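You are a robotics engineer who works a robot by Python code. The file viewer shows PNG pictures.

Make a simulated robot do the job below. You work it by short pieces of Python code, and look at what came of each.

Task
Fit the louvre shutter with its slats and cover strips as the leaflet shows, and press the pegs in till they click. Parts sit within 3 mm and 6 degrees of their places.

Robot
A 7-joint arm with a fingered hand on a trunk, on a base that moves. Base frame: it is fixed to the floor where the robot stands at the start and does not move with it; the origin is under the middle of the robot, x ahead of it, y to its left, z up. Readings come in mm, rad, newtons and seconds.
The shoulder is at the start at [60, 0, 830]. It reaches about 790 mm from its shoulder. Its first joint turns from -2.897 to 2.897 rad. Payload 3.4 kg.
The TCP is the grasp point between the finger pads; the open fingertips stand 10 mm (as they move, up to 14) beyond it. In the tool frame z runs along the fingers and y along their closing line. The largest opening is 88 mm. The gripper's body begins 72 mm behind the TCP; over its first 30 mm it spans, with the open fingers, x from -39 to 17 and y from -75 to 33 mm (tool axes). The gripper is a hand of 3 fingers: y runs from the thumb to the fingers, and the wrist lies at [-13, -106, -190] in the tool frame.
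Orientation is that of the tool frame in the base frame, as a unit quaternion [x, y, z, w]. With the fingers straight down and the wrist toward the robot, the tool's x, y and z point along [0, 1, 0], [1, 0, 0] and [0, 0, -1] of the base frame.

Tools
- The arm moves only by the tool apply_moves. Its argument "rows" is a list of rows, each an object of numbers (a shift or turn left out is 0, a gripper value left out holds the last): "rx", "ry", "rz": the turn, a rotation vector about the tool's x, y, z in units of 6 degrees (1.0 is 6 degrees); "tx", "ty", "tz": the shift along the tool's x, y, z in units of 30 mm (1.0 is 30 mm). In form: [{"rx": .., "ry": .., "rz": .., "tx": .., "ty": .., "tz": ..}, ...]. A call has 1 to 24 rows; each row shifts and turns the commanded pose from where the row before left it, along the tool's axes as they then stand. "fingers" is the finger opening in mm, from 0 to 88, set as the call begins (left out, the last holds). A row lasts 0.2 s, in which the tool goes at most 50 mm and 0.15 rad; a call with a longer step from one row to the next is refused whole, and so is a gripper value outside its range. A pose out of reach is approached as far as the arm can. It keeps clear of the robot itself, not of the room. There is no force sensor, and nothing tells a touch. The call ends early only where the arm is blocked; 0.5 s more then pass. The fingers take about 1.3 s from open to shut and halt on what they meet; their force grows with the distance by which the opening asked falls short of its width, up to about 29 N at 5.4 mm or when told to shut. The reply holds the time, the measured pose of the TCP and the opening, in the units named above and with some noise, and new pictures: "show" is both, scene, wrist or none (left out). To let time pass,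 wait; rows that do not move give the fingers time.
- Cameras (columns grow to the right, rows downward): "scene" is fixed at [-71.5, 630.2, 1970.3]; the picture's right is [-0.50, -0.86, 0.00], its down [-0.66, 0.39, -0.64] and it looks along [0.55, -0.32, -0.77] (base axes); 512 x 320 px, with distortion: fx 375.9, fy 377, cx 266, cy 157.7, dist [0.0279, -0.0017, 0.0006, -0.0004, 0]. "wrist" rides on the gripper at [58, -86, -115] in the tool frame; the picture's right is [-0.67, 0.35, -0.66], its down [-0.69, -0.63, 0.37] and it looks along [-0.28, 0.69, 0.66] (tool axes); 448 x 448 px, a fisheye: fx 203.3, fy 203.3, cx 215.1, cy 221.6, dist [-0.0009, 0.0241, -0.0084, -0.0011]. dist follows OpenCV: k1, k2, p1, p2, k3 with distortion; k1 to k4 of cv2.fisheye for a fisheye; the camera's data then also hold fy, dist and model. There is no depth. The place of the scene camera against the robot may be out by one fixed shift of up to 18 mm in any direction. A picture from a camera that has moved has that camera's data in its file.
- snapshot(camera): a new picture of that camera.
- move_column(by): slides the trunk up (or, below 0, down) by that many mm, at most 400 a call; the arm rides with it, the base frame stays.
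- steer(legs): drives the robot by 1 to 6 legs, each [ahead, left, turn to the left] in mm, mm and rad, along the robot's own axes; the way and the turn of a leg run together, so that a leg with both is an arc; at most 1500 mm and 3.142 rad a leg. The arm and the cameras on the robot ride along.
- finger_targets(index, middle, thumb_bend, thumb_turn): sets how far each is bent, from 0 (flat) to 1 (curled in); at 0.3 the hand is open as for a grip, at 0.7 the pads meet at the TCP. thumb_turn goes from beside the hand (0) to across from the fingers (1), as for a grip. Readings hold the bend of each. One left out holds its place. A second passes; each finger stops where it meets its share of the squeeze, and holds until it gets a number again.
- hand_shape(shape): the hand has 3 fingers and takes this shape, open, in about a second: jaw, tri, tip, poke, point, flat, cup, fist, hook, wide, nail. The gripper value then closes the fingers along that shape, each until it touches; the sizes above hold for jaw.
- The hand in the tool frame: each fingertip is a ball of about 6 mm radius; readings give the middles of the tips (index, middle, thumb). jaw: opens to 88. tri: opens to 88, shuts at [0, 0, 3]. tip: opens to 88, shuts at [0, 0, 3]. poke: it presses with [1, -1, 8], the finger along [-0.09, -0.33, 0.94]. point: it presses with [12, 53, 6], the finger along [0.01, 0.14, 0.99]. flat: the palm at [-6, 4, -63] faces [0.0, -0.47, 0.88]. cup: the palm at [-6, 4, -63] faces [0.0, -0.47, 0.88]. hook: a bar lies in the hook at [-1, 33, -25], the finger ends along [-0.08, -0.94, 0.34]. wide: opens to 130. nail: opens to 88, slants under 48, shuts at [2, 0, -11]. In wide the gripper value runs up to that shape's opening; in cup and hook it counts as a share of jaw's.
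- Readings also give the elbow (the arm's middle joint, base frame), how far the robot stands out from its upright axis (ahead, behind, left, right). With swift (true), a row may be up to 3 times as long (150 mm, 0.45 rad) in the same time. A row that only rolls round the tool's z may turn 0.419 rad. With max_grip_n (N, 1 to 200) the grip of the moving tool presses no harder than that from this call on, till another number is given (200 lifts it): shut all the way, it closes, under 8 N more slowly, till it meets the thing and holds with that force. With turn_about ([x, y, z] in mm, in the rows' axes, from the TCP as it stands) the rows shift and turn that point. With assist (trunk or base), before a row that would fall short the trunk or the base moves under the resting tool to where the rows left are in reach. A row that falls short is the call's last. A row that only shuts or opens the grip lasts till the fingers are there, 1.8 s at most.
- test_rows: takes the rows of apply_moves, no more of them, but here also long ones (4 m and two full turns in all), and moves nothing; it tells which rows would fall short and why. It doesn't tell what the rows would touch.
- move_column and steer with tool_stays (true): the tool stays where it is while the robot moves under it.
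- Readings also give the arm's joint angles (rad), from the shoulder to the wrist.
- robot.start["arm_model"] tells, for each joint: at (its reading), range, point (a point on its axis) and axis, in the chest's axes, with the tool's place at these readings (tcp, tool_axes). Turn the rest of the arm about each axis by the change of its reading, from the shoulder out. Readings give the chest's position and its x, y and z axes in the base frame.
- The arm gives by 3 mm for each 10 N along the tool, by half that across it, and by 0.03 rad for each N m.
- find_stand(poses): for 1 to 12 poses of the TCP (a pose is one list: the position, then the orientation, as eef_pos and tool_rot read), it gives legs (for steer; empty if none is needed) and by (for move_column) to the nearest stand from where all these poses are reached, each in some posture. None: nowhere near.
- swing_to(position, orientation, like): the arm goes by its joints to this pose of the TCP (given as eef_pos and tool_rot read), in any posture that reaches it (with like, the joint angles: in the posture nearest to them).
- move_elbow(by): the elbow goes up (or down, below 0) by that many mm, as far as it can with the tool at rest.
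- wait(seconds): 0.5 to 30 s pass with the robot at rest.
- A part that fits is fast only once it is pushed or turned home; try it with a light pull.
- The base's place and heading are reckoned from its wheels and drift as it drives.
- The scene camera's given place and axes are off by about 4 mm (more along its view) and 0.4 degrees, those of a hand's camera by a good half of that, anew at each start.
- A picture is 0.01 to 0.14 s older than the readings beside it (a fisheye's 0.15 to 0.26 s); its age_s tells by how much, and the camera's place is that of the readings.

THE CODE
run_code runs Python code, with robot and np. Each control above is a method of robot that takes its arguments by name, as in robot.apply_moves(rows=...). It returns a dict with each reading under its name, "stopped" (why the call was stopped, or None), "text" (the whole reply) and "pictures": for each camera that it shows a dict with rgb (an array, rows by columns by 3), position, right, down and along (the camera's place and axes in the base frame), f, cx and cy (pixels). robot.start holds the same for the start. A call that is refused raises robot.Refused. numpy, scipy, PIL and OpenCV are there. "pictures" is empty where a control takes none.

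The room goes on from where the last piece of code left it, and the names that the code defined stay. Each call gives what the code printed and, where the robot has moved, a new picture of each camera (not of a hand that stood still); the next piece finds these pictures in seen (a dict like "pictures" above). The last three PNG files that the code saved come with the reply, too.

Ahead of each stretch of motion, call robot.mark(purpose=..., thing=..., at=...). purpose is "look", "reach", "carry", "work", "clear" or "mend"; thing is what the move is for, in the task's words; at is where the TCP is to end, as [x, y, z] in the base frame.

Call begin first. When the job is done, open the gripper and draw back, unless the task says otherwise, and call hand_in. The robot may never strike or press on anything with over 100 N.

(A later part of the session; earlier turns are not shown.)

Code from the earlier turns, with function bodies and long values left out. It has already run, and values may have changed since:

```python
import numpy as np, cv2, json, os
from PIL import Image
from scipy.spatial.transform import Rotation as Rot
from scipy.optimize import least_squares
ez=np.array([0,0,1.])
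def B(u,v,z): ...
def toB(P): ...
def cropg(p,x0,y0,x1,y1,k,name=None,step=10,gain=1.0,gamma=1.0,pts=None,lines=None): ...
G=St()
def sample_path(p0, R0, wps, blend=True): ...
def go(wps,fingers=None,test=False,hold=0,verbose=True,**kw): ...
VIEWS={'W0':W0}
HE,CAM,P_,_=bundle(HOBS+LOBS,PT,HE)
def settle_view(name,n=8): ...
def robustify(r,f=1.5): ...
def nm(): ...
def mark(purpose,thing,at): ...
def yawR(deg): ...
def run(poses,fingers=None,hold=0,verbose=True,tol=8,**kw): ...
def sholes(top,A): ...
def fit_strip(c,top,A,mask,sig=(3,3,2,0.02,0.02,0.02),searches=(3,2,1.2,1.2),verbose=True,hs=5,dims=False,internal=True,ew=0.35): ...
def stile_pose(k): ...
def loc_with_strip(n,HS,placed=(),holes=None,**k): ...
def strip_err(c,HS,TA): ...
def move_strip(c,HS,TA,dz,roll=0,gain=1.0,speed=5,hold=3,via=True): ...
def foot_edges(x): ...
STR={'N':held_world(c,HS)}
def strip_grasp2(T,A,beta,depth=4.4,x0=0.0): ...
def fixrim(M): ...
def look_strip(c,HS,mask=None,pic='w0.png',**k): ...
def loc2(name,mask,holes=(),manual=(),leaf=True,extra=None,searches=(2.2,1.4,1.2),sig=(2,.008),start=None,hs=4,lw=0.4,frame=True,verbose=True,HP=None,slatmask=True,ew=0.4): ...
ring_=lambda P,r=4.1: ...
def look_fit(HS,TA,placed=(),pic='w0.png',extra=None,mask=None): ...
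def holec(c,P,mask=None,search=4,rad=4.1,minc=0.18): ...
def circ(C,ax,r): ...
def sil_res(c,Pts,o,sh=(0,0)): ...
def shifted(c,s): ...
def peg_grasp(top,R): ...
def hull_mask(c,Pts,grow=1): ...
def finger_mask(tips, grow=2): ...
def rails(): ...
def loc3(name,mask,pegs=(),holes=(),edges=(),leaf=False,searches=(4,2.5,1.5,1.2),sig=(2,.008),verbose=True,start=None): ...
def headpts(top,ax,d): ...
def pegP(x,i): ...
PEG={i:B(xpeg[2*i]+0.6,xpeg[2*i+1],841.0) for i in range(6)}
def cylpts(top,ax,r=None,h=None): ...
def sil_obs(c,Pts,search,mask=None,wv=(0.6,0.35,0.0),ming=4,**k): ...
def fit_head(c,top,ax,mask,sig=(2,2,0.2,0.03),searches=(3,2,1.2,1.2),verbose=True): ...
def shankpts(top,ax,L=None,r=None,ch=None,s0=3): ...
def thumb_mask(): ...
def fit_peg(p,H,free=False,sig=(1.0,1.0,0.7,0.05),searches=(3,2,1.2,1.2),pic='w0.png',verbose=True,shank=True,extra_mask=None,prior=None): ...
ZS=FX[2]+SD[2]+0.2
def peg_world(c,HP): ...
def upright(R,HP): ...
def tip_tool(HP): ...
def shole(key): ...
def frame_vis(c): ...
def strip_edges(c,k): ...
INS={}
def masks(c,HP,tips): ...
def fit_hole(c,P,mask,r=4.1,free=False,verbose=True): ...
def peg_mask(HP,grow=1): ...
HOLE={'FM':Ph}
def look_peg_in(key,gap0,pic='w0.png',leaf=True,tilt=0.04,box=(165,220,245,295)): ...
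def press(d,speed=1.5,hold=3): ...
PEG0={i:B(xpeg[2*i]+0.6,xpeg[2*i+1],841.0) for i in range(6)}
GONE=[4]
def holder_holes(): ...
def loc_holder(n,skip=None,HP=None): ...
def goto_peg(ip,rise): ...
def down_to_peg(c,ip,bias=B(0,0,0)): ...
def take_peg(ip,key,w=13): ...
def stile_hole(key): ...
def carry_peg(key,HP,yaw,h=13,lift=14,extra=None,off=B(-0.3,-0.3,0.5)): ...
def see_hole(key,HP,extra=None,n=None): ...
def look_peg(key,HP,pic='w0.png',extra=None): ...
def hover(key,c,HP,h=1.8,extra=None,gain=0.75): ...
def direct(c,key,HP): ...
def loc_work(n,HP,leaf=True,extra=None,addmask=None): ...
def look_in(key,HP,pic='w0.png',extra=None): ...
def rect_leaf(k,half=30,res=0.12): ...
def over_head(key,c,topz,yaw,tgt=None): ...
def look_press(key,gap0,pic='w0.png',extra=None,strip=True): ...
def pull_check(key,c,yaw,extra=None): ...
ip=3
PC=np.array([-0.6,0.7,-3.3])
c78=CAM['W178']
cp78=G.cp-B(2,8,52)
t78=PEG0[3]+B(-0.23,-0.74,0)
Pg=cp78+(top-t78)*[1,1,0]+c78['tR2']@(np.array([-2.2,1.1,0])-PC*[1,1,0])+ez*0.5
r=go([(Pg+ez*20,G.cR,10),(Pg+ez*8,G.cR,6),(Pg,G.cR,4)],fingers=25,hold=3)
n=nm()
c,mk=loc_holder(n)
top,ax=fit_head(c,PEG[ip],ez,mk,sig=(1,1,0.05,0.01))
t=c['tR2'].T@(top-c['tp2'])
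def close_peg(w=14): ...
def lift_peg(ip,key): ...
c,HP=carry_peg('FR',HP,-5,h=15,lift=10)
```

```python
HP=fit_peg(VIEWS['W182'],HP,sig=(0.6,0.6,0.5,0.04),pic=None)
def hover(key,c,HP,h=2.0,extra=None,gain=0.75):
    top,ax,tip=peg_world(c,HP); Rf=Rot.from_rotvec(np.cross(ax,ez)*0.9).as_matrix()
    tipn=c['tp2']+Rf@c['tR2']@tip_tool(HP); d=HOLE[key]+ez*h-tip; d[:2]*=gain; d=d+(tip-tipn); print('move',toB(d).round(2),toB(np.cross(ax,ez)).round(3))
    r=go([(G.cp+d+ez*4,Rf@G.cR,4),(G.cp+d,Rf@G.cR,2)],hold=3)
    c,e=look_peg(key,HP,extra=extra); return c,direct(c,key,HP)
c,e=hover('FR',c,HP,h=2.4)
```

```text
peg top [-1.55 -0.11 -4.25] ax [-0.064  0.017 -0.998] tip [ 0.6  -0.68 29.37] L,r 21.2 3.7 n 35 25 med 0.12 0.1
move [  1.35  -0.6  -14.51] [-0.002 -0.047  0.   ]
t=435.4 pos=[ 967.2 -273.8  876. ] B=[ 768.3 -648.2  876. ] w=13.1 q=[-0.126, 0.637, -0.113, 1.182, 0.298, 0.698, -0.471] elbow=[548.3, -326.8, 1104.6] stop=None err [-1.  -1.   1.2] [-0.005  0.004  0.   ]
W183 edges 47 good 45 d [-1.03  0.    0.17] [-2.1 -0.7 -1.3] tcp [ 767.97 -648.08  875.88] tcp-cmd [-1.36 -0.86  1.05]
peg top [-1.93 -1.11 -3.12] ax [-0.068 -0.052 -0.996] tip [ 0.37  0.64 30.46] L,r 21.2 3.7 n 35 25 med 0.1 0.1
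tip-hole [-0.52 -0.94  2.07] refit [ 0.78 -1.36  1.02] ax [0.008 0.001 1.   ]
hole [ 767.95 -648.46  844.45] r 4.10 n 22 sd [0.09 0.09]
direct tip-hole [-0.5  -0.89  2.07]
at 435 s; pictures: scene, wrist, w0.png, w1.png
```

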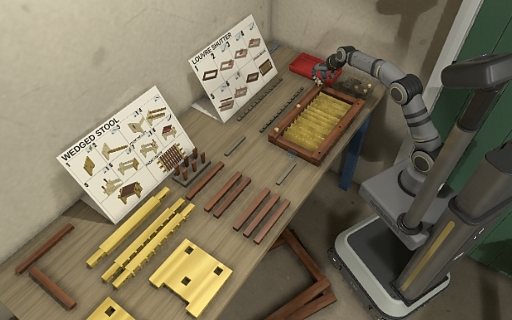

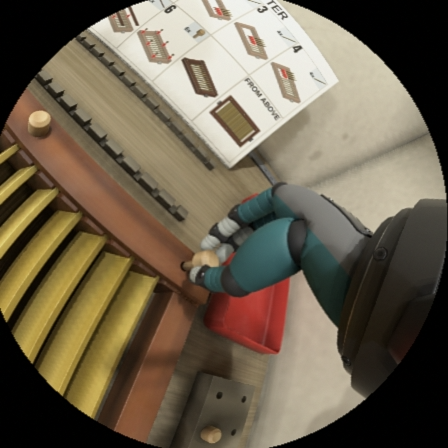

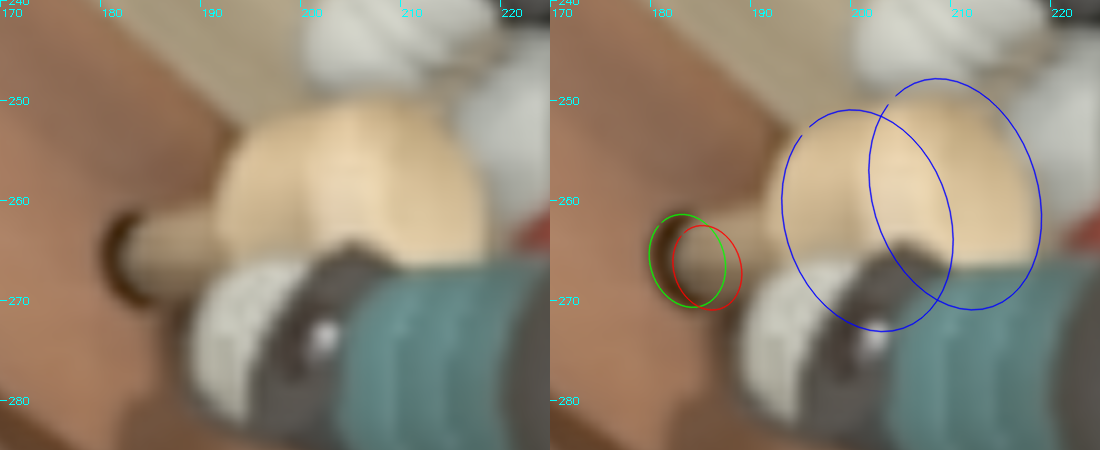

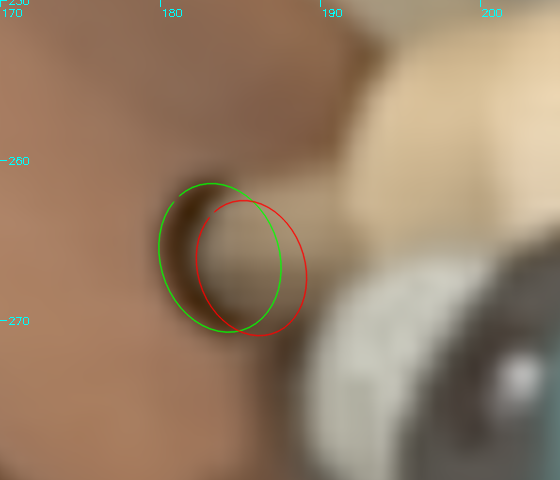

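```python
HP=fit_peg(VIEWS['W183'],HP,sig=(0.6,0.6,0.5,0.05),pic=None)
r=go([(G.cp+B(-0.2,0.45,-0.2),G.cR,1)],hold=3)
def look_tip(key,HP,extra=None):
    n=nm(); settle_view(n,12); c,m=loc_work(n,HP,extra=extra)
    HP=fit_peg(VIEWS[n],(np.array([HP[0][0],HP[0][1],-3.0]),HP[1]),sig=(0.7,0.7,0.35,0.05),pic=None)
    top,ax,tip=peg_world(c,HP); print('ax',toB(ax).round(3),'tip-hole',toB(tip-HOLE[key]).round(2)); e=direct(c,key,HP)
    return c,HP,e
c,HP,e=look_tip('FR',HP)
```

```text
peg top [-1.76 -1.47 -3.44] ax [-0.066 -0.059 -0.996] tip [ 0.48  0.52 30.12] L,r 21.2 3.7 n 34 25 med 0.1 0.12
t=436.3 pos=[ 967.  -274.7  874.2] B=[ 767.8 -649.   874.2] w=13.1 q=[-0.126, 0.635, -0.113, 1.187, 0.298, 0.695, -0.471] elbow=[548.3, -326.8, 1104.6] stop=None err [-1.4 -2.2 -0.4] [-0.005  0.004  0.   ]
W184 edges 70 good 67 d [0.35 0.7  0.9 ] [-2.4 -1.3  0.5] tcp [ 768.29 -647.7   874.99] tcp-cmd [-0.84 -0.93  0.36]
peg top [-1.77 -1.41 -3.13] ax [-0.057 -0.071 -0.996] tip [ 0.16  0.96 30.43] L,r 21.2 3.7 n 37 24 med 0.1 0.2
ax [-0.08   0.015  0.997] tip-hole [ 1.43 -1.21  0.18]
hole [ 767.87 -648.26  844.45] r 4.10 n 21 sd [0.1 0.1]
direct tip-hole [ 1.53 -1.37  0.18]
at 436 s; pictures: scene, wrist, w1.png
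```

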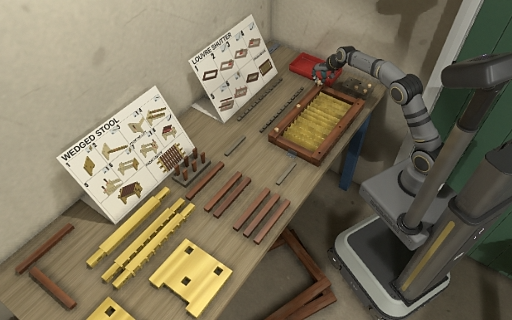

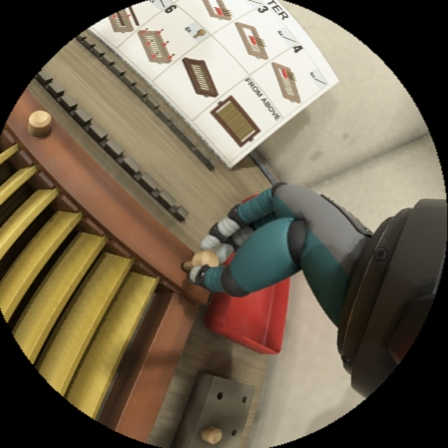

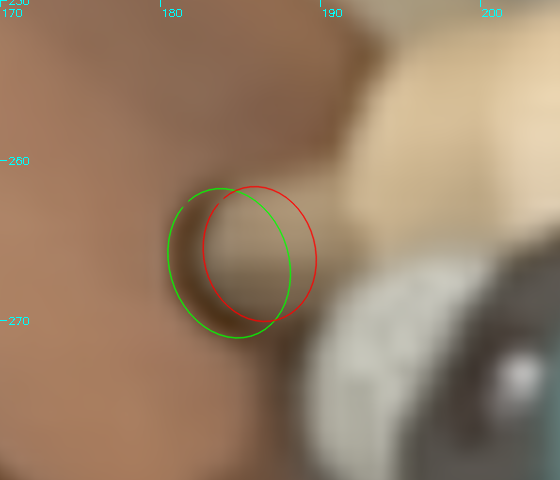

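```python
r=go([(G.cp+B(-1.0,0.9,0.2),G.cR,0.8)],hold=3)
c,HP,e=look_tip('FR',HP)
```

```text
t=437.4 pos=[ 967.1 -273.5  875.9] B=[ 768.4 -647.9  875.9] w=13.1 q=[-0.129, 0.632, -0.115, 1.19, 0.297, 0.693, -0.469] elbow=[550.6, -323.7, 1107.4] stop=None err [ 0.2 -2.1  1.1] [-0.005  0.004  0.   ]
W185 edges 69 good 66 d [-0.67  0.59  0.46] [-2.7 -1.6 -1.3] tcp [ 767.47 -646.57  875.59] tcp-cmd [-0.66 -0.7   0.76]
peg top [-1.74 -1.44 -3.09] ax [-0.045 -0.086 -0.995] tip [-0.22  1.46 30.45] L,r 21.2 3.7 n 36 23 med 0.1 0.18
ax [-0.094  0.028  0.995] tip-hole [ 1.06 -0.5   0.78]
hole [ 767.81 -647.85  844.45] r 4.10 n 18 sd [0.11 0.11]
direct tip-hole [ 1.22 -1.07  0.78]
at 437 s; pictures: scene, wrist, w1.png
```

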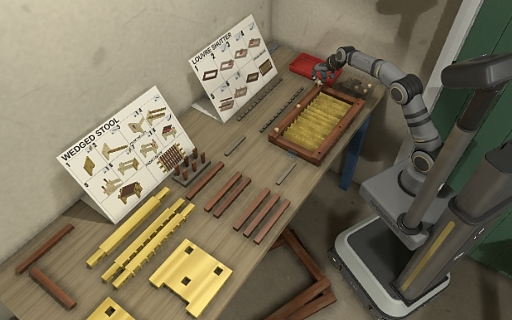

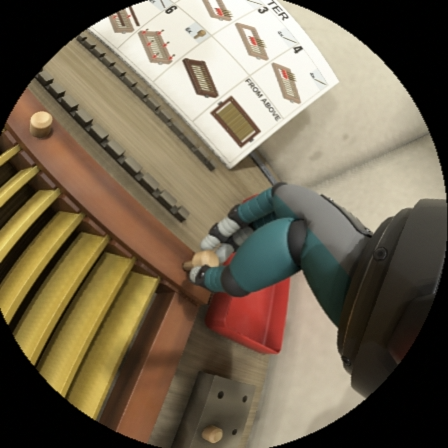

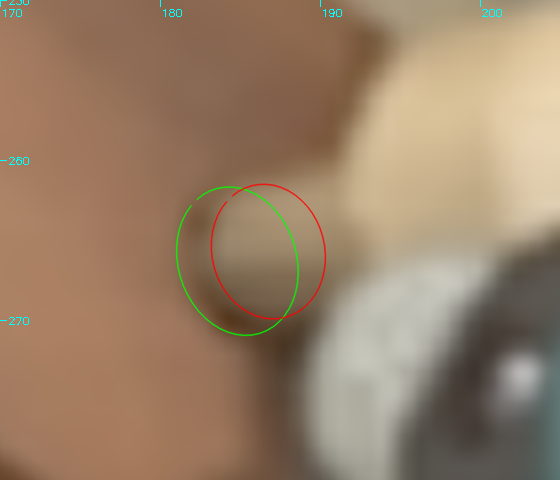

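```python
mark('work','peg',G.cp-ez*20)
r=go([(G.cp+B(0,0,-3),G.cR,1.5),(G.cp+B(0.4,-0.1,-7),G.cR,2)],hold=3)
c,H2=look_in('FR',HP)
```

```text
t=439.1 pos=[ 966.9 -274.1  866.8] B=[ 767.9 -648.4  866.8] w=13.1 q=[-0.126, 0.634, -0.11, 1.21, 0.3, 0.672, -0.476] elbow=[548.7, -327.6, 1106.4] stop=None err [-0.6 -2.4 -1. ] [-0.005  0.004  0.002]
W186 edges 66 good 61 d [-1.03  0.95  1.06] [-2.  -1.  -0.7] tcp [ 766.65 -646.48  868.25] tcp-cmd [-1.88 -0.51  0.42]
if unslipped: tip-hole [ 0.21 -0.43 -6.56] tip-stile hole [-1.02 -0.16 -6.56]
peg top [-2.51 -1.9  -6.06] ax [-0.033 -0.087 -0.996] tip [-1.4   1.03 27.49] L,r 21.2 3.7 n 35 0 med 0.29 
slip -2.98 head top z 874.45
strip holes off [[0.65, 0.12], [-0.18, 0.13], [-1.02, 0.13]]
at 439 s; pictures: scene, wrist, w0.png
```

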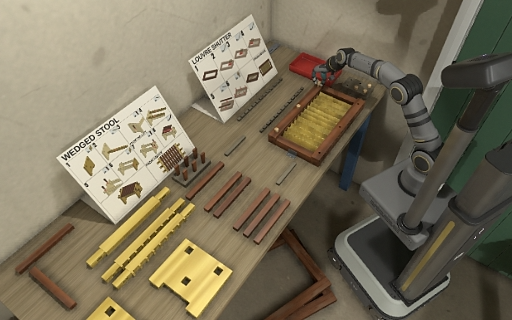

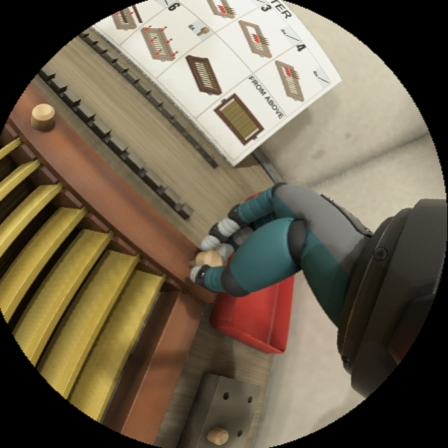

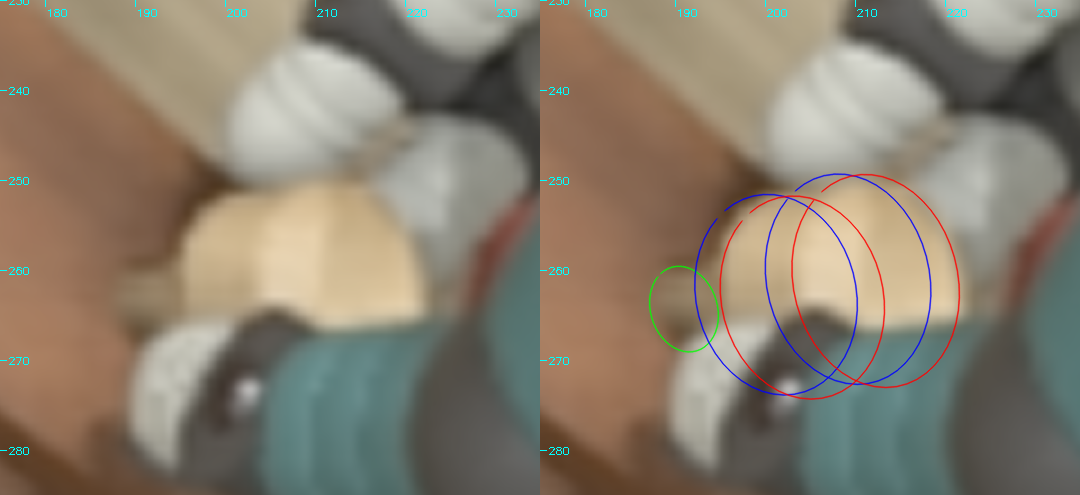

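```python
top,ax,tip=peg_world(c,H2); print(toB(top-HOLE['FR']).round(2),toB(ax).round(3))
d=(HOLE['FR']-top)*[1,1,0]*0.75; print(toB(d))
r=go([(G.cp+d,G.cR,1.2)],hold=3)
c,H2=look_in('FR',H2)
top,ax,tip=peg_world(c,H2); print(toB(top-HOLE['FR']).round(2),toB(ax).round(3))
```

```text
[-3.45  0.01 30.  ] [-0.093  0.041  0.995]
[ 2.58907263 -0.00513666  0.        ]
t=440.4 pos=[ 967.3 -271.6  867.7] B=[ 769.3 -646.3  867.7] w=13.1 q=[-0.127, 0.646, -0.112, 1.19, 0.298, 0.679, -0.471] elbow=[551.5, -325.7, 1104.7] stop=None err [-1.8 -0.3 -0.1] [-0.005  0.001 -0.003]
W187 edges 73 good 69 d [-0.03 -0.06  0.87] [-2.2  1.2  0.9] tcp [ 770.18 -646.19  868.49] tcp-cmd [-0.94 -0.22  0.67]
if unslipped: tip-hole [ 3.21 -1.07 -3.29] tip-stile hole [ 1.98 -0.81 -3.29]
peg top [-2.79 -2.05 -6.05] ax [-0.028 -0.087 -0.996] tip [-1.83  0.89 27.51] L,r 21.2 3.7 n 35 0 med 0.17 
slip 0.02 head top z 874.69
strip holes off [[0.39, 0.41], [-0.2, 0.41], [-0.79, 0.42]]
[-0.1   0.03 30.24] [-0.093  0.045  0.995]
at 440 s; pictures: scene, wrist, w0.png
```

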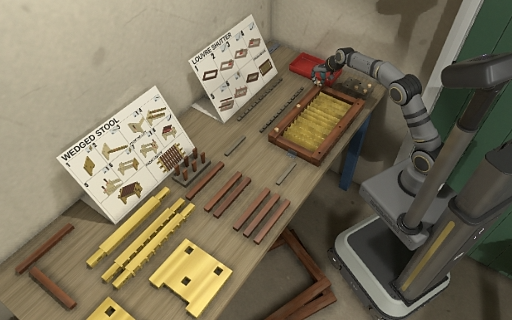

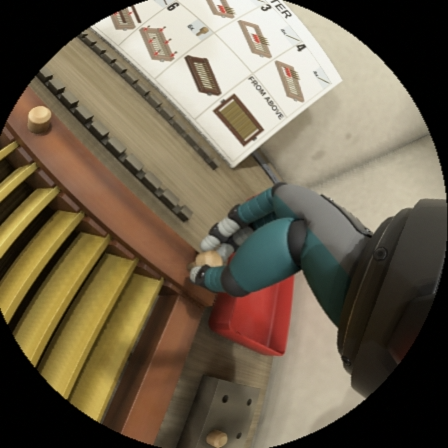

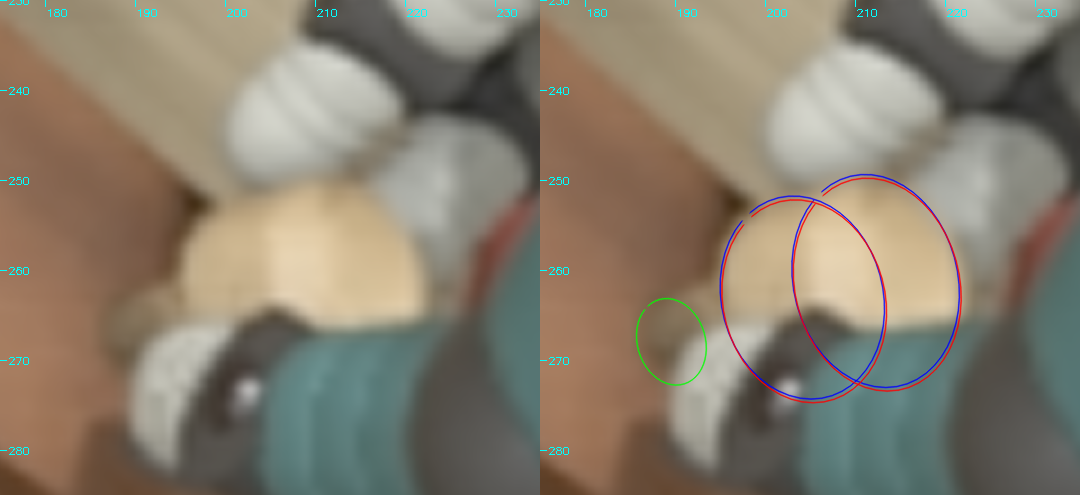

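```python
over_head('FR',c,874.5,-5,tgt=0.5*(HOLE['FR']+stile_hole('FR')))
r=press(B(0,0,-15),speed=2.4)
c,top=look_press('FR',8)
```

```text
t=444.7 pos=[ 967.2 -271.9  885.8] B=[ 769.1 -646.5  885.8] w=0.1 q=[-0.08, 0.649, -0.082, 1.124, 0.346, 0.773, -0.478] elbow=[550.0, -334.8, 1104.3] stop=None err [-0.3 -0.2 -0.4] [ 0.001  0.001 -0.001]
[[5.5, -0.8, 1.9], [-8.9, 2.0, 2.6], [-1.8, 2.8, 0.4]]
t=446.8 pos=[ 965.9 -272.8  874.7] B=[ 767.5 -646.8  874.7] w=0.1 q=[-0.077, 0.656, -0.073, 1.152, 0.353, 0.737, -0.492] elbow=[551.9, -333.4, 1104.3] stop=None err [-1.9 -0.5  3.5] [ 0.002 -0.001 -0.001]
[[4.8, -8.1, -1.2], [-9.7, -3.7, -2.4], [-1.6, 13.9, -4.7]]
W188 edges 66 good 63 d [-0.26  0.81  0.43] [-2.5 -2.2 -0.7] tcp [ 767.68 -646.33  874.64] tcp-cmd [-1.72 -0.01  3.44]
model top z 863.85 (home about 858.2 under the tips) off stile hole [-2.52 -2.21] good 22 in tool [-4.7  -0.65 10.76] force ~8 N
strip holes off [[0.6, 0.03], [-0.35, 0.03], [-1.3, 0.04]]
at 447 s; pictures: scene, wrist, w0.png
```

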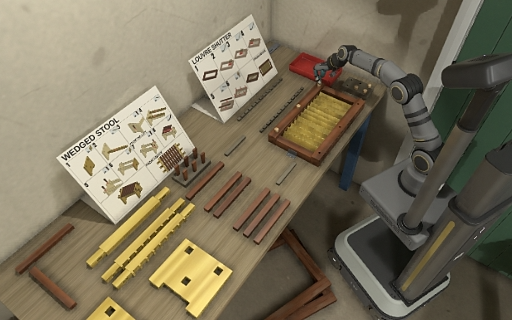

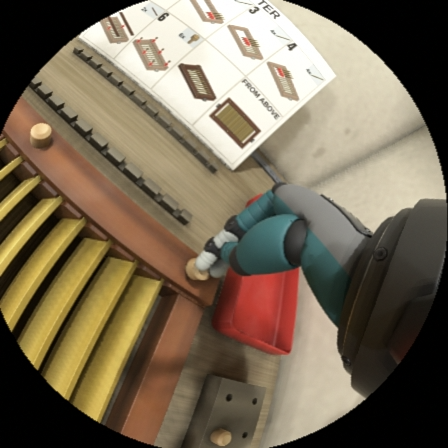

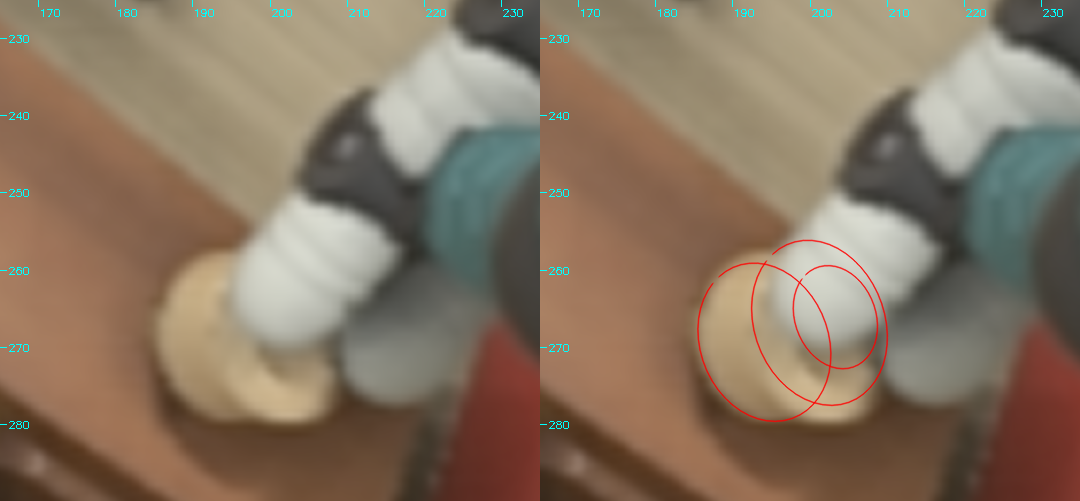

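```python
def fit_lean(c,key,mask,starts,pic='w0.png',box=(170,240,225,290)):
    def st(x): a=ez+B(x[0],x[1],0); a/=np.linalg.norm(a); return HOLE[key]+B(x[3],x[4],-4.5)+a*(x[2]-ZS+4.5),a
    out=[]
    for s0 in starts:
        x=np.r_[s0,0,0]; x0=x.copy(); sg=np.array([0.2,0.2,5,0.3,0.3]); x0[:2]=0
        for se in(3,2,1.2,1.2):
            o=sil_obs(c,cylpts(*st(x)),se,mask,wv=(0.5,1,-0.6),ming=3,step=1.0)
            if len(o)<5: break
            x=least_squares(lambda x:np.r_[robustify(sil_res(c,cylpts(*st(x)),o)/0.35,1.5),(x-x0)/sg],x,x_scale=sg).x
        else: out.append(((abs(sil_res(c,cylpts(*st(x)),o))<0.4).sum(),x))
    out.sort(key=lambda a:-a[0]); x=out[0][1]; print([(a[0],a[1].round(2).tolist()) for a in out[:3]])
    top,ax=st(x); k=540/(box[2]-box[0]); a=cropg(c,*box,k,None,step=10,gamma=0.75); b=cropg(c,*box,k,None,step=10,gamma=0.75,lines=[circ(HOLE[key],ez,4.1)]+[(cylpts(top,ax)[a_:a_+48],(255,0,0)) for a_ in(0,48,96)])
    Image.fromarray(np.hstack([a,b])).save(pic); print('top in tool',(c['tR2'].T@(top-c['tp2'])).round(2),'top-hole',toB(top-HOLE[key]).round(2)); return top,ax
mk=np.zeros((448,448),np.uint8); cv2.fillPoly(mk,[np.array([(194,262),(197,254),(205,246),(230,246),(230,280),(209,276),(207,269),(198,269)])],1)
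top,ax=fit_lean(c,'FR',mk,[(0,0,868),(-0.15,-0.1,868),(-0.25,-0.1,870),(-0.1,-0.2,866)])
print(G.last['text'])
```

```text
[(np.int64(41), [-0.21, -0.0, 870.36, -0.13, 0.02]), (np.int64(41), [-0.22, -0.0, 870.6, 0.07, 0.14]), (np.int64(41), [-0.2, -0.02, 869.49, -0.03, 0.08])]
top in tool [-2.68 -5.87  4.87] top-hole [-6.34 -0.03 25.27]
t: 446.8
eef_pos: [959.5, -282.4, 874.7]
tool_rot: [0.579, 0.815, 0.004, -0.003]
width: 0.1
shape: jaw
bend: [0.75, 0.74, 0.73, 1.0]
fingertips: [[4.8, -8.1, -1.2], [-9.7, -3.7, -2.4], [-1.6, 13.9, -4.7]]
joint angles: [-0.077, 0.656, -0.073, 1.152, 0.353, 0.737, -0.492]
elbow: [551.9, -333.4, 1104.3]
joints allow a turn about the tool's z of: [1.396, -0.698]
trunk travel left (down, up): [-391.0, 199.0]
robot x, y, heading: [309.9, -348.6, 0.001]
stands out: [690.0, 277.0, 268.0, 270.0]
chest position: [308.0, -344.7, 917.4]
chest axes: [[1.0, -0.0031, 0.0005], [0.0031, 1.0, -0.0006], [-0.0005, 0.0006, 1.0]]
at 447 s; pictures: w0.png
```

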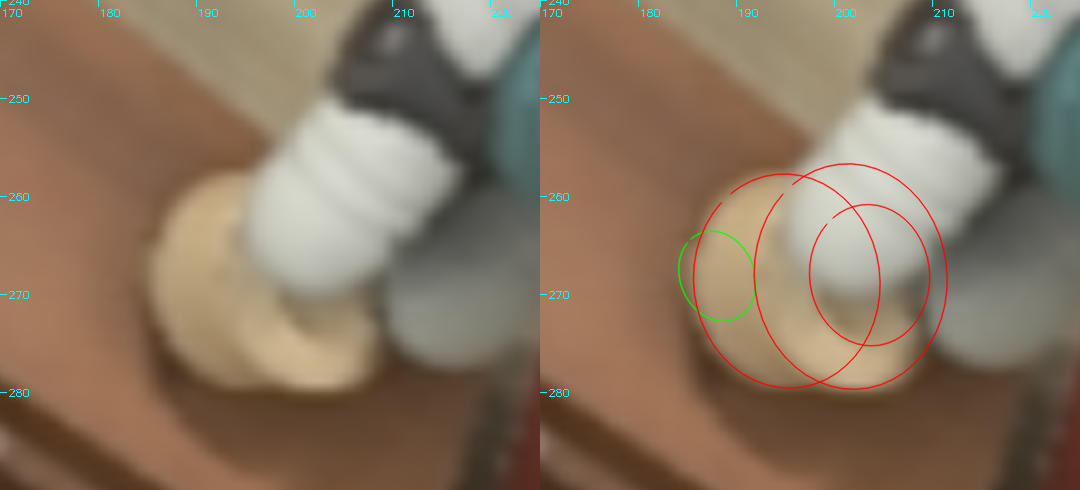

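```python
mark('mend','peg',G.cp+B(5,0,0))
r=press(B(4.5,0,0),speed=1.5)
n=nm(); settle_view(n,12); am=hull_mask(CAM[n],np.vstack([cylpts(top,ez),circ(HOLE['FR'],ez,10)]),3)
c,m=loc_work(n,None,addmask=am)
top,ax=fit_lean(c,'FR',mk,[(0,0,868),(-0.15,-0.1,868),(-0.2,0,870),(-0.05,0,865),(-0.05,0,870)])
T,A=fit_strip(c,*STR['F'],m,sig=(1,1,0.05,0.002,0.0003,0.01),verbose=False); print('strip holes off',toB(sholes(T,A)-sholes(*stile_pose('F')))[:,:2].round(2).tolist())
```

```text
t=448.1 pos=[ 970.9 -271.9  873.3] B=[ 772.5 -648.   873.3] w=0.1 q=[-0.079, 0.677, -0.075, 1.121, 0.349, 0.747, -0.485] elbow=[557.7, -331.3, 1101.4] stop=None err [-1.4 -1.7  2.1] [ 0.    -0.002 -0.001]
[[4.8, -8.1, -1.2], [-9.4, -4.3, -0.6], [-1.6, 13.9, -4.7]]
W189 edges 60 good 57 d [-0.7   1.12  0.23] [-2.2 -2.1 -1.1] tcp [ 771.94 -646.62  873.59] tcp-cmd [-1.95 -0.31  2.39]
[(np.int64(43), [-0.08, -0.03, 867.89, 0.07, 0.04]), (np.int64(43), [-0.08, -0.03, 868.18, 0.06, 0.04]), (np.int64(43), [-0.08, -0.03, 867.96, 0.06, 0.04])]
top in tool [-3.2  -5.82  5.75] top-hole [-2.08 -0.84 23.35]
strip holes off [[0.59, 0.03], [-0.11, 0.04], [-0.8, 0.04]]
at 448 s; pictures: scene, wrist, w0.png
```

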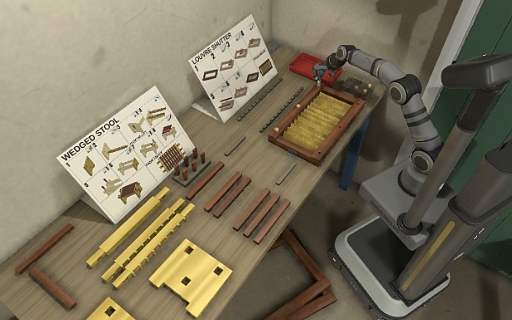

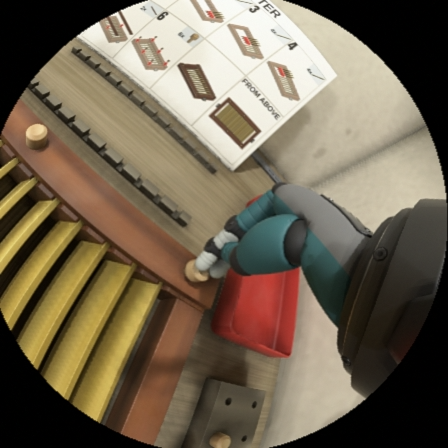

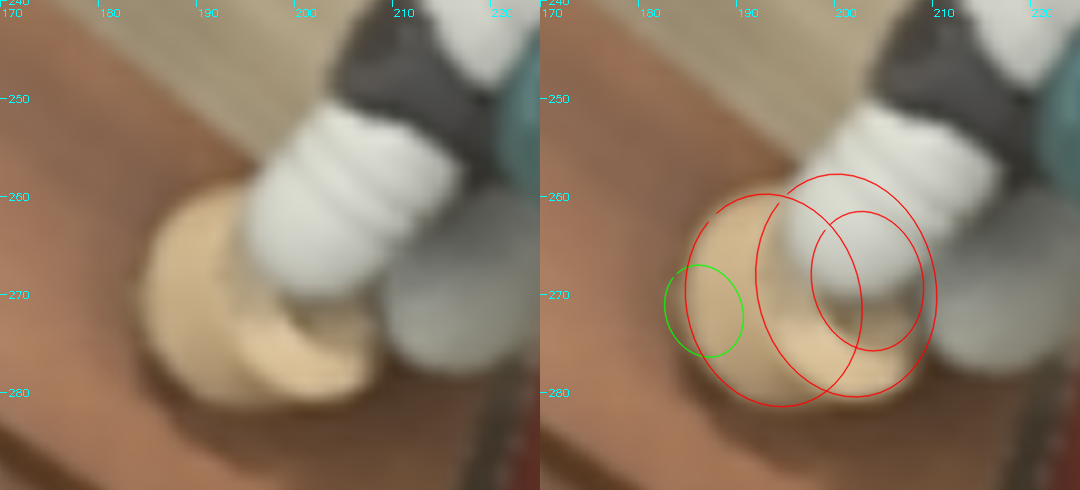

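```python
r=run(sample_path(G.cp,G.cR,[(G.cp+B(2.5,0.5,-1),G.cR,1.4),(G.cp+B(2.7,0.6,-7),G.cR,2)]),hold=3,tol=25); print(r['fingertips'])
n=nm(); settle_view(n,12); am=hull_mask(CAM[n],np.vstack([cylpts(top,ez),circ(HOLE['FR'],ez,10)]),3)
c,m=loc_work(n,None,addmask=am)
top,ax=fit_lean(c,'FR',mk,[(0,0,862),(0,0,865),(-0.08,0,866),(0,0,859)])
T,A=fit_strip(c,*STR['F'],m,sig=(1,1,0.05,0.002,0.0003,0.01),verbose=False); print('strip holes off',toB(sholes(T,A)-sholes(*stile_pose('F')))[:,:2].round(2).tolist())
```

```text
t=449.8 pos=[ 972.8 -268.9  868.2] B=[ 775.4 -646.1  868.2] w=0.1 q=[-0.082, 0.693, -0.073, 1.114, 0.349, 0.738, -0.483] elbow=[560.5, -333.9, 1095.6] stop=None err [-1.2 -0.4  4. ] [-0.002 -0.003 -0.001]
[[3.9, -8.2, -1.4], [-9.0, -5.6, -1.9], [-1.6, 13.9, -4.7]]
W190 edges 68 good 68 d [-0.16 -0.07  1.3 ] [-2.4 -1.1 -1.5] tcp [ 775.26 -645.79  869.39] tcp-cmd [-1.33 -0.08  5.19]
[(np.int64(46), [0.01, -0.0, 864.55, 0.34, 0.32]), (np.int64(44), [0.02, 0.01, 864.69, 0.12, 0.11]), (np.int64(44), [0.01, -0.0, 864.39, 0.3, 0.26])]
top in tool [-2.96 -6.6   4.78] top-hole [ 0.49  0.28 20.1 ]
strip holes off [[0.6, 0.06], [-0.1, 0.06], [-0.8, 0.06]]
at 450 s; pictures: scene, wrist, w0.png
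```

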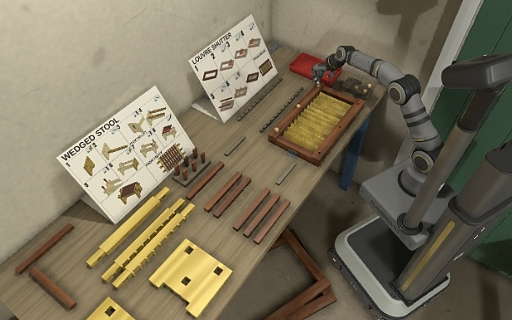

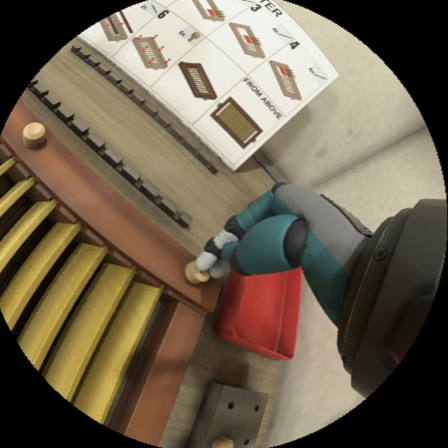

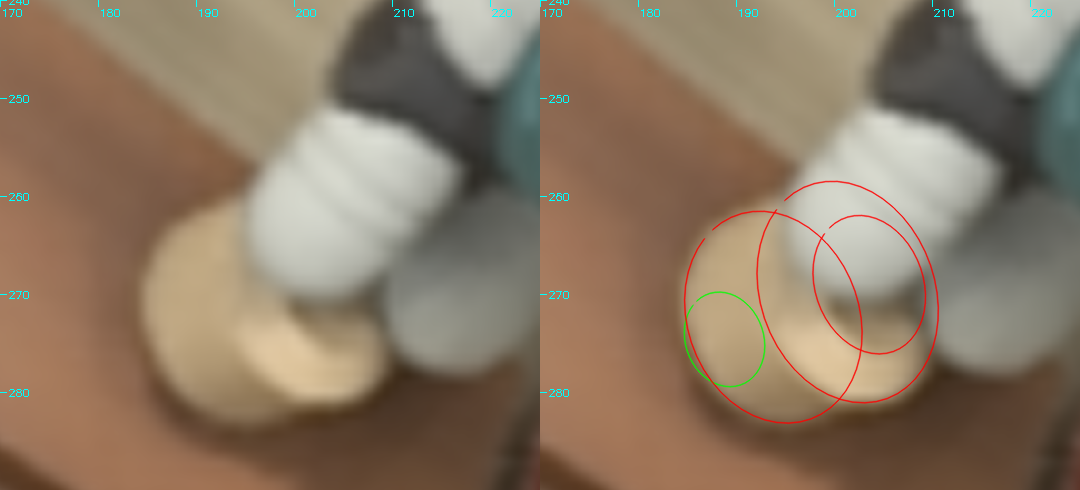

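```python
mark('work','peg',G.cp*[1,1,0]+ez*863)
r=press(B(0.2,0,851.5-G.cp[2]),speed=2.2)
n=nm(); settle_view(n,12); am=hull_mask(CAM[n],np.vstack([cylpts(top,ez),circ(HOLE['FR'],ez,10)]),3)
c,m=loc_work(n,None,addmask=am)
top,ax=fit_lean(c,'FR',mk,[(0,0,862),(0,0,858),(0,0,859)])
T,A=fit_strip(c,*STR['F'],m,sig=(1,1,0.05,0.002,0.0003,0.01),verbose=False); print('strip holes off',toB(sholes(T,A)-sholes(*stile_pose('F')))[:,:2].round(2).tolist())
```

```text
t=451.7 pos=[ 973.9 -268.9  862.6] B=[ 776.4 -646.5  862.6] w=0.1 q=[-0.112, 0.7, -0.122, 1.129, 0.403, 0.717, -0.517] elbow=[562.1, -325.1, 1093.9] stop=None err [-0.4 -0.8 11.1] [-0.005 -0.009 -0.001]
[[3.5, -8.5, -1.8], [-9.0, -5.6, -1.9], [-1.6, 13.9, -4.7]]
W191 edges 70 good 69 d [-0.66  0.57  0.44] [-1.3 -0.4 -1.6] tcp [ 776.1  -645.92  862.44] tcp-cmd [-0.69 -0.21 10.94]
[(np.int64(37), [-0.0, 0.01, 859.07, 0.4, 0.25]), (np.int64(37), [-0.0, 0.01, 859.08, 0.41, 0.28]), (np.int64(36), [-0.02, 0.04, 859.86, 0.22, 0.19])]
top in tool [-2.82 -7.61  3.27] top-hole [ 0.35  0.38 14.62]
strip holes off [[0.49, 0.16], [-0.16, 0.17], [-0.82, 0.17]]
at 452 s; pictures: scene, wrist, w0.png
```

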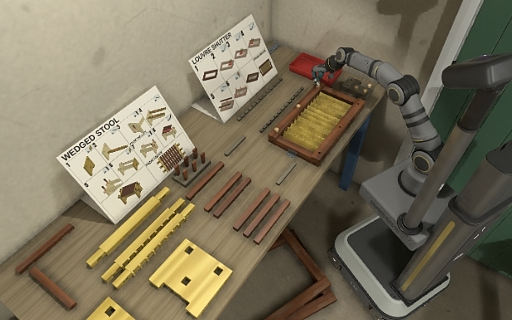

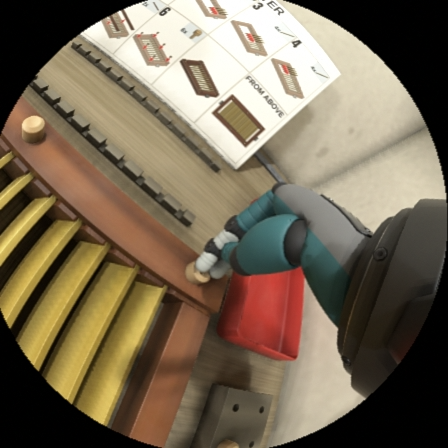

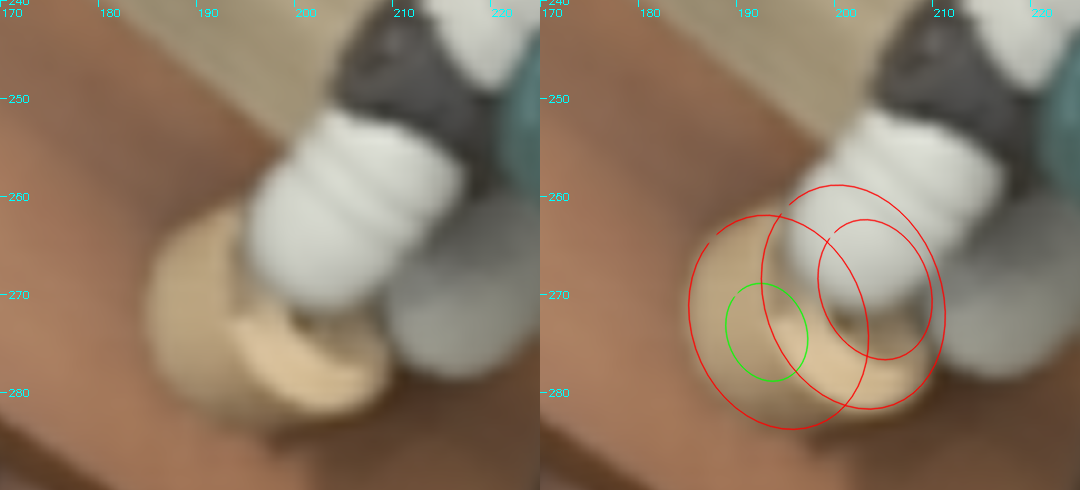

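```python
r=press(B(0,0,-2.5),speed=1.3,hold=2)
n=nm(); settle_view(n,12); c,m=loc_work(n,None,addmask=am)
top,ax=fit_lean(c,'FR',mk,[(0,0,859)],pic='w1.png')
HOLE['FR']=top*[1,1,0]+ez*ZS
```

```text
t=452.6 pos=[ 974.  -268.9  862.5] B=[ 776.5 -646.6  862.5] w=0.1 q=[-0.112, 0.702, -0.122, 1.129, 0.405, 0.714, -0.517] elbow=[562.1, -325.1, 1093.9] stop=None err [-0.3 -0.9 13.5] [-0.005 -0.012 -0.001]
[[3.5, -8.5, -1.8], [-9.0, -5.6, -1.9], [-1.6, 13.9, -4.7]]
W192 edges 64 good 62 d [-0.7   0.56  0.36] [-0.9 -0.2 -1.4] tcp [ 776.24 -645.95  862.27] tcp-cmd [-0.55 -0.24 13.27]
[(np.int64(34), [0.01, -0.01, 858.72, 0.47, 0.26])]
top in tool [-3.02 -7.52  3.43] top-hole [ 0.56  0.14 14.27]
at 453 s; pictures: scene, wrist, w1.png
```

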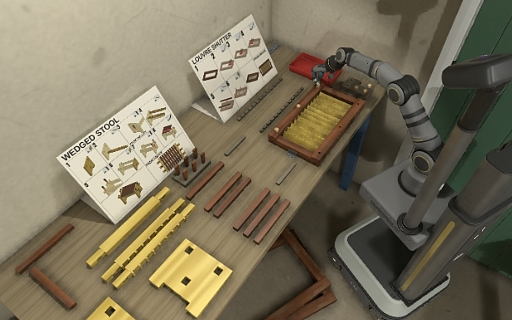

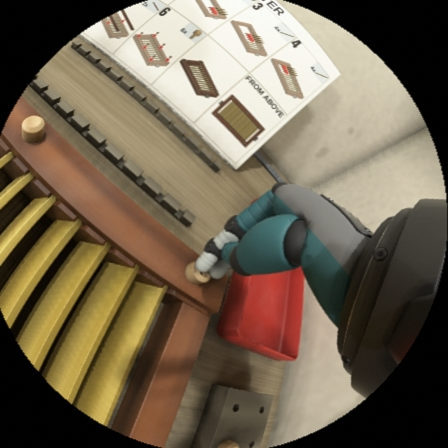

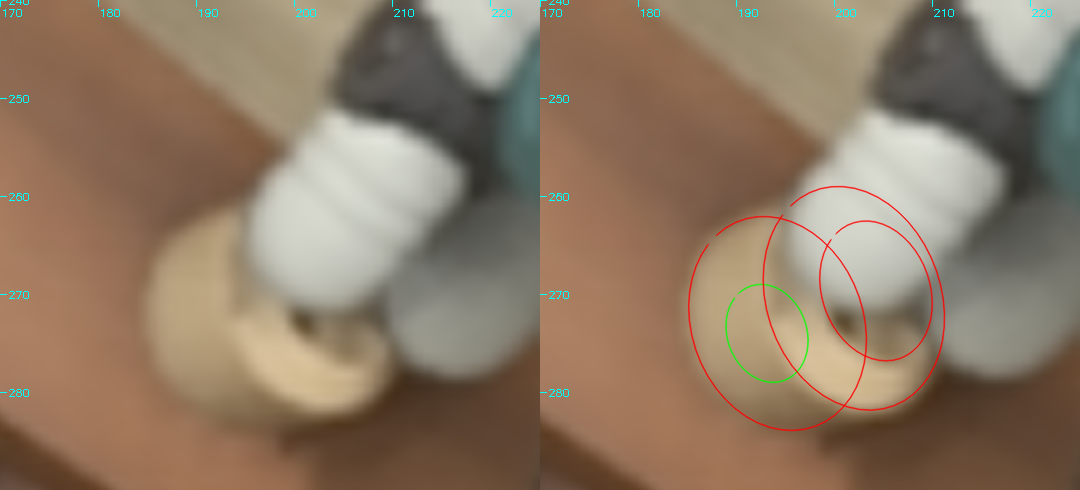

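```python
print(toB(G.cp), G.last['eef_pos'], INS, HOLE)
```

```text
[ 776.79700601 -645.71199643  849.        ] [967.6, -278.5, 862.5] {'FM': array([ 897.91760752, -119.4780339 ,  858.98074537]), 'FL': array([827.60728581,  36.01706082, 858.51332074])} {'FM': array([ 898.17012946, -119.22119121,  844.45062556]), 'FL': array([828.52742337,  36.45465509, 844.45062556]), 'FR': array([ 967.45207298, -273.75372028,  844.45062556])}
at 453 s; pictures: none, as the robot has not moved
```

```python
def pull_check(key,c,yaw,extra=None):
    off=c['tp2']-G.cp; off=B(*(toB(off)[:2]*0.5),0.8)
    Pq=0.5*(HOLE[key]+stile_hole(key))*[1,1,0]+ez*858.9-yawR(yaw)@np.array([-1.9,0.6,-3.6])-off
    print('Pq',toB(Pq).round(2))
    run(sample_path(G.cp,G.cR,[(G.cp*[1,1,0]+ez*866.5,G.cR,6),(Pq*[1,1,0]+ez*870.5,G.cR,6)]),tol=25,verbose=False)
    run([(G.cp,G.cR)],fingers=25,hold=0,verbose=False)
    go([(Pq,G.cR,5)],hold=1)
    r=run([(G.cp,G.cR)],fingers=12.5,hold=0); print(r['fingertips'])
    r=run(sample_path(G.cp,G.cR,[(G.cp+ez*6,G.cR,2.5),(G.cp+ez*20,G.cR,7)]),hold=3)
    n=nm(); settle_view(n,12); t0=Pq*0+0.5*(HOLE[key]+stile_hole(key))*[1,1,0]+ez*858.9; INS[key]=t0
    c,m=loc_work(n,None,extra=extra)
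    t_,a_=fit_head(c,t0,ez,finger_mask(r['fingertips'],grow=1),sig=(0.4,0.4,3,0.005)); print('top',toB(t_).round(2)); INS[key]=t_
    T,A=fit_strip(c,*STR[key[0]],m,sig=(1,1,0.05,0.002,0.0003,0.01),verbose=False); print('strip holes off',toB(sholes(T,A)-sholes(*stile_pose(key[0])))[:,:2].round(2).tolist()); STR[key[0]]=(T,A)
    box=(160,230,230,295); k=540/70; a=cropg(c,*box,k,None,step=10,gamma=0.75); b=cropg(c,*box,k,None,step=10,gamma=0.75,lines=[cylpts(t_,ez)[a_:a_+48] for a_ in(0,48)]+[(circ(t_*[1,1,0]+ez*ZS,ez,8.9),(255,0,0))])
    Image.fromarray(np.hstack([a,b])).save('w0.png')
    return c
print(toB(c['tp2']-G.cp))
robot.mark(purpose='work',thing='peg',at=[float(x) for x in HOLE['FR']+ez*12])
c=pull_check('FR',c,-5)
```

```text
[-0.55243323 -0.23852405 13.26866244]
Pq [ 768.71 -646.42  854.5 ]
t=460.6 pos=[ 967.6 -272.7  861. ] B=[ 769.1 -647.4  861. ] w=10.6 q=[-0.101, 0.668, -0.112, 1.183, 0.407, 0.698, -0.534] elbow=[557.4, -330.4, 1100.5] stop=None err [ 0.4 -1.   6.5] [-0.002 -0.005 -0.001]
t=461.0 pos=[ 968.  -272.6  860.9] B=[ 769.5 -647.5  860.9] w=10.2 q=[-0.101, 0.668, -0.112, 1.182, 0.407, 0.698, -0.534] elbow=[557.0, -329.6, 1098.3] stop=None err [ 0.8 -1.1  6.4] [-0.002 -0.005 -0.001]
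[[5.7, -3.0, -4.5], [-9.2, -2.7, -6.5], [-0.6, 8.9, -5.9]]
t=462.7 pos=[ 966.2 -272.5  876.7] B=[ 767.9 -646.6  876.7] w=8.5 q=[-0.106, 0.656, -0.122, 1.15, 0.393, 0.747, -0.511] elbow=[555.2, -330.1, 1104.9] stop=None err [-0.8 -0.2  2.2] [-0.003 -0.001 -0.001]
W193 edges 53 good 51 d [-0.66 -0.14 -0.04] [-0.6 -2.3 -0.8] tcp [ 767.92 -646.43  876.  ] tcp-cmd [-0.79 -0.02  1.5 ]
head moved [-0.198 -0.135 -0.379  0.001  0.001] n 37 med 0.22
top [ 768.67 -648.61  858.52]
strip holes off [[0.54, 0.17], [-0.12, 0.17], [-0.78, 0.17]]
at 463 s; pictures: scene, wrist, w0.png
```

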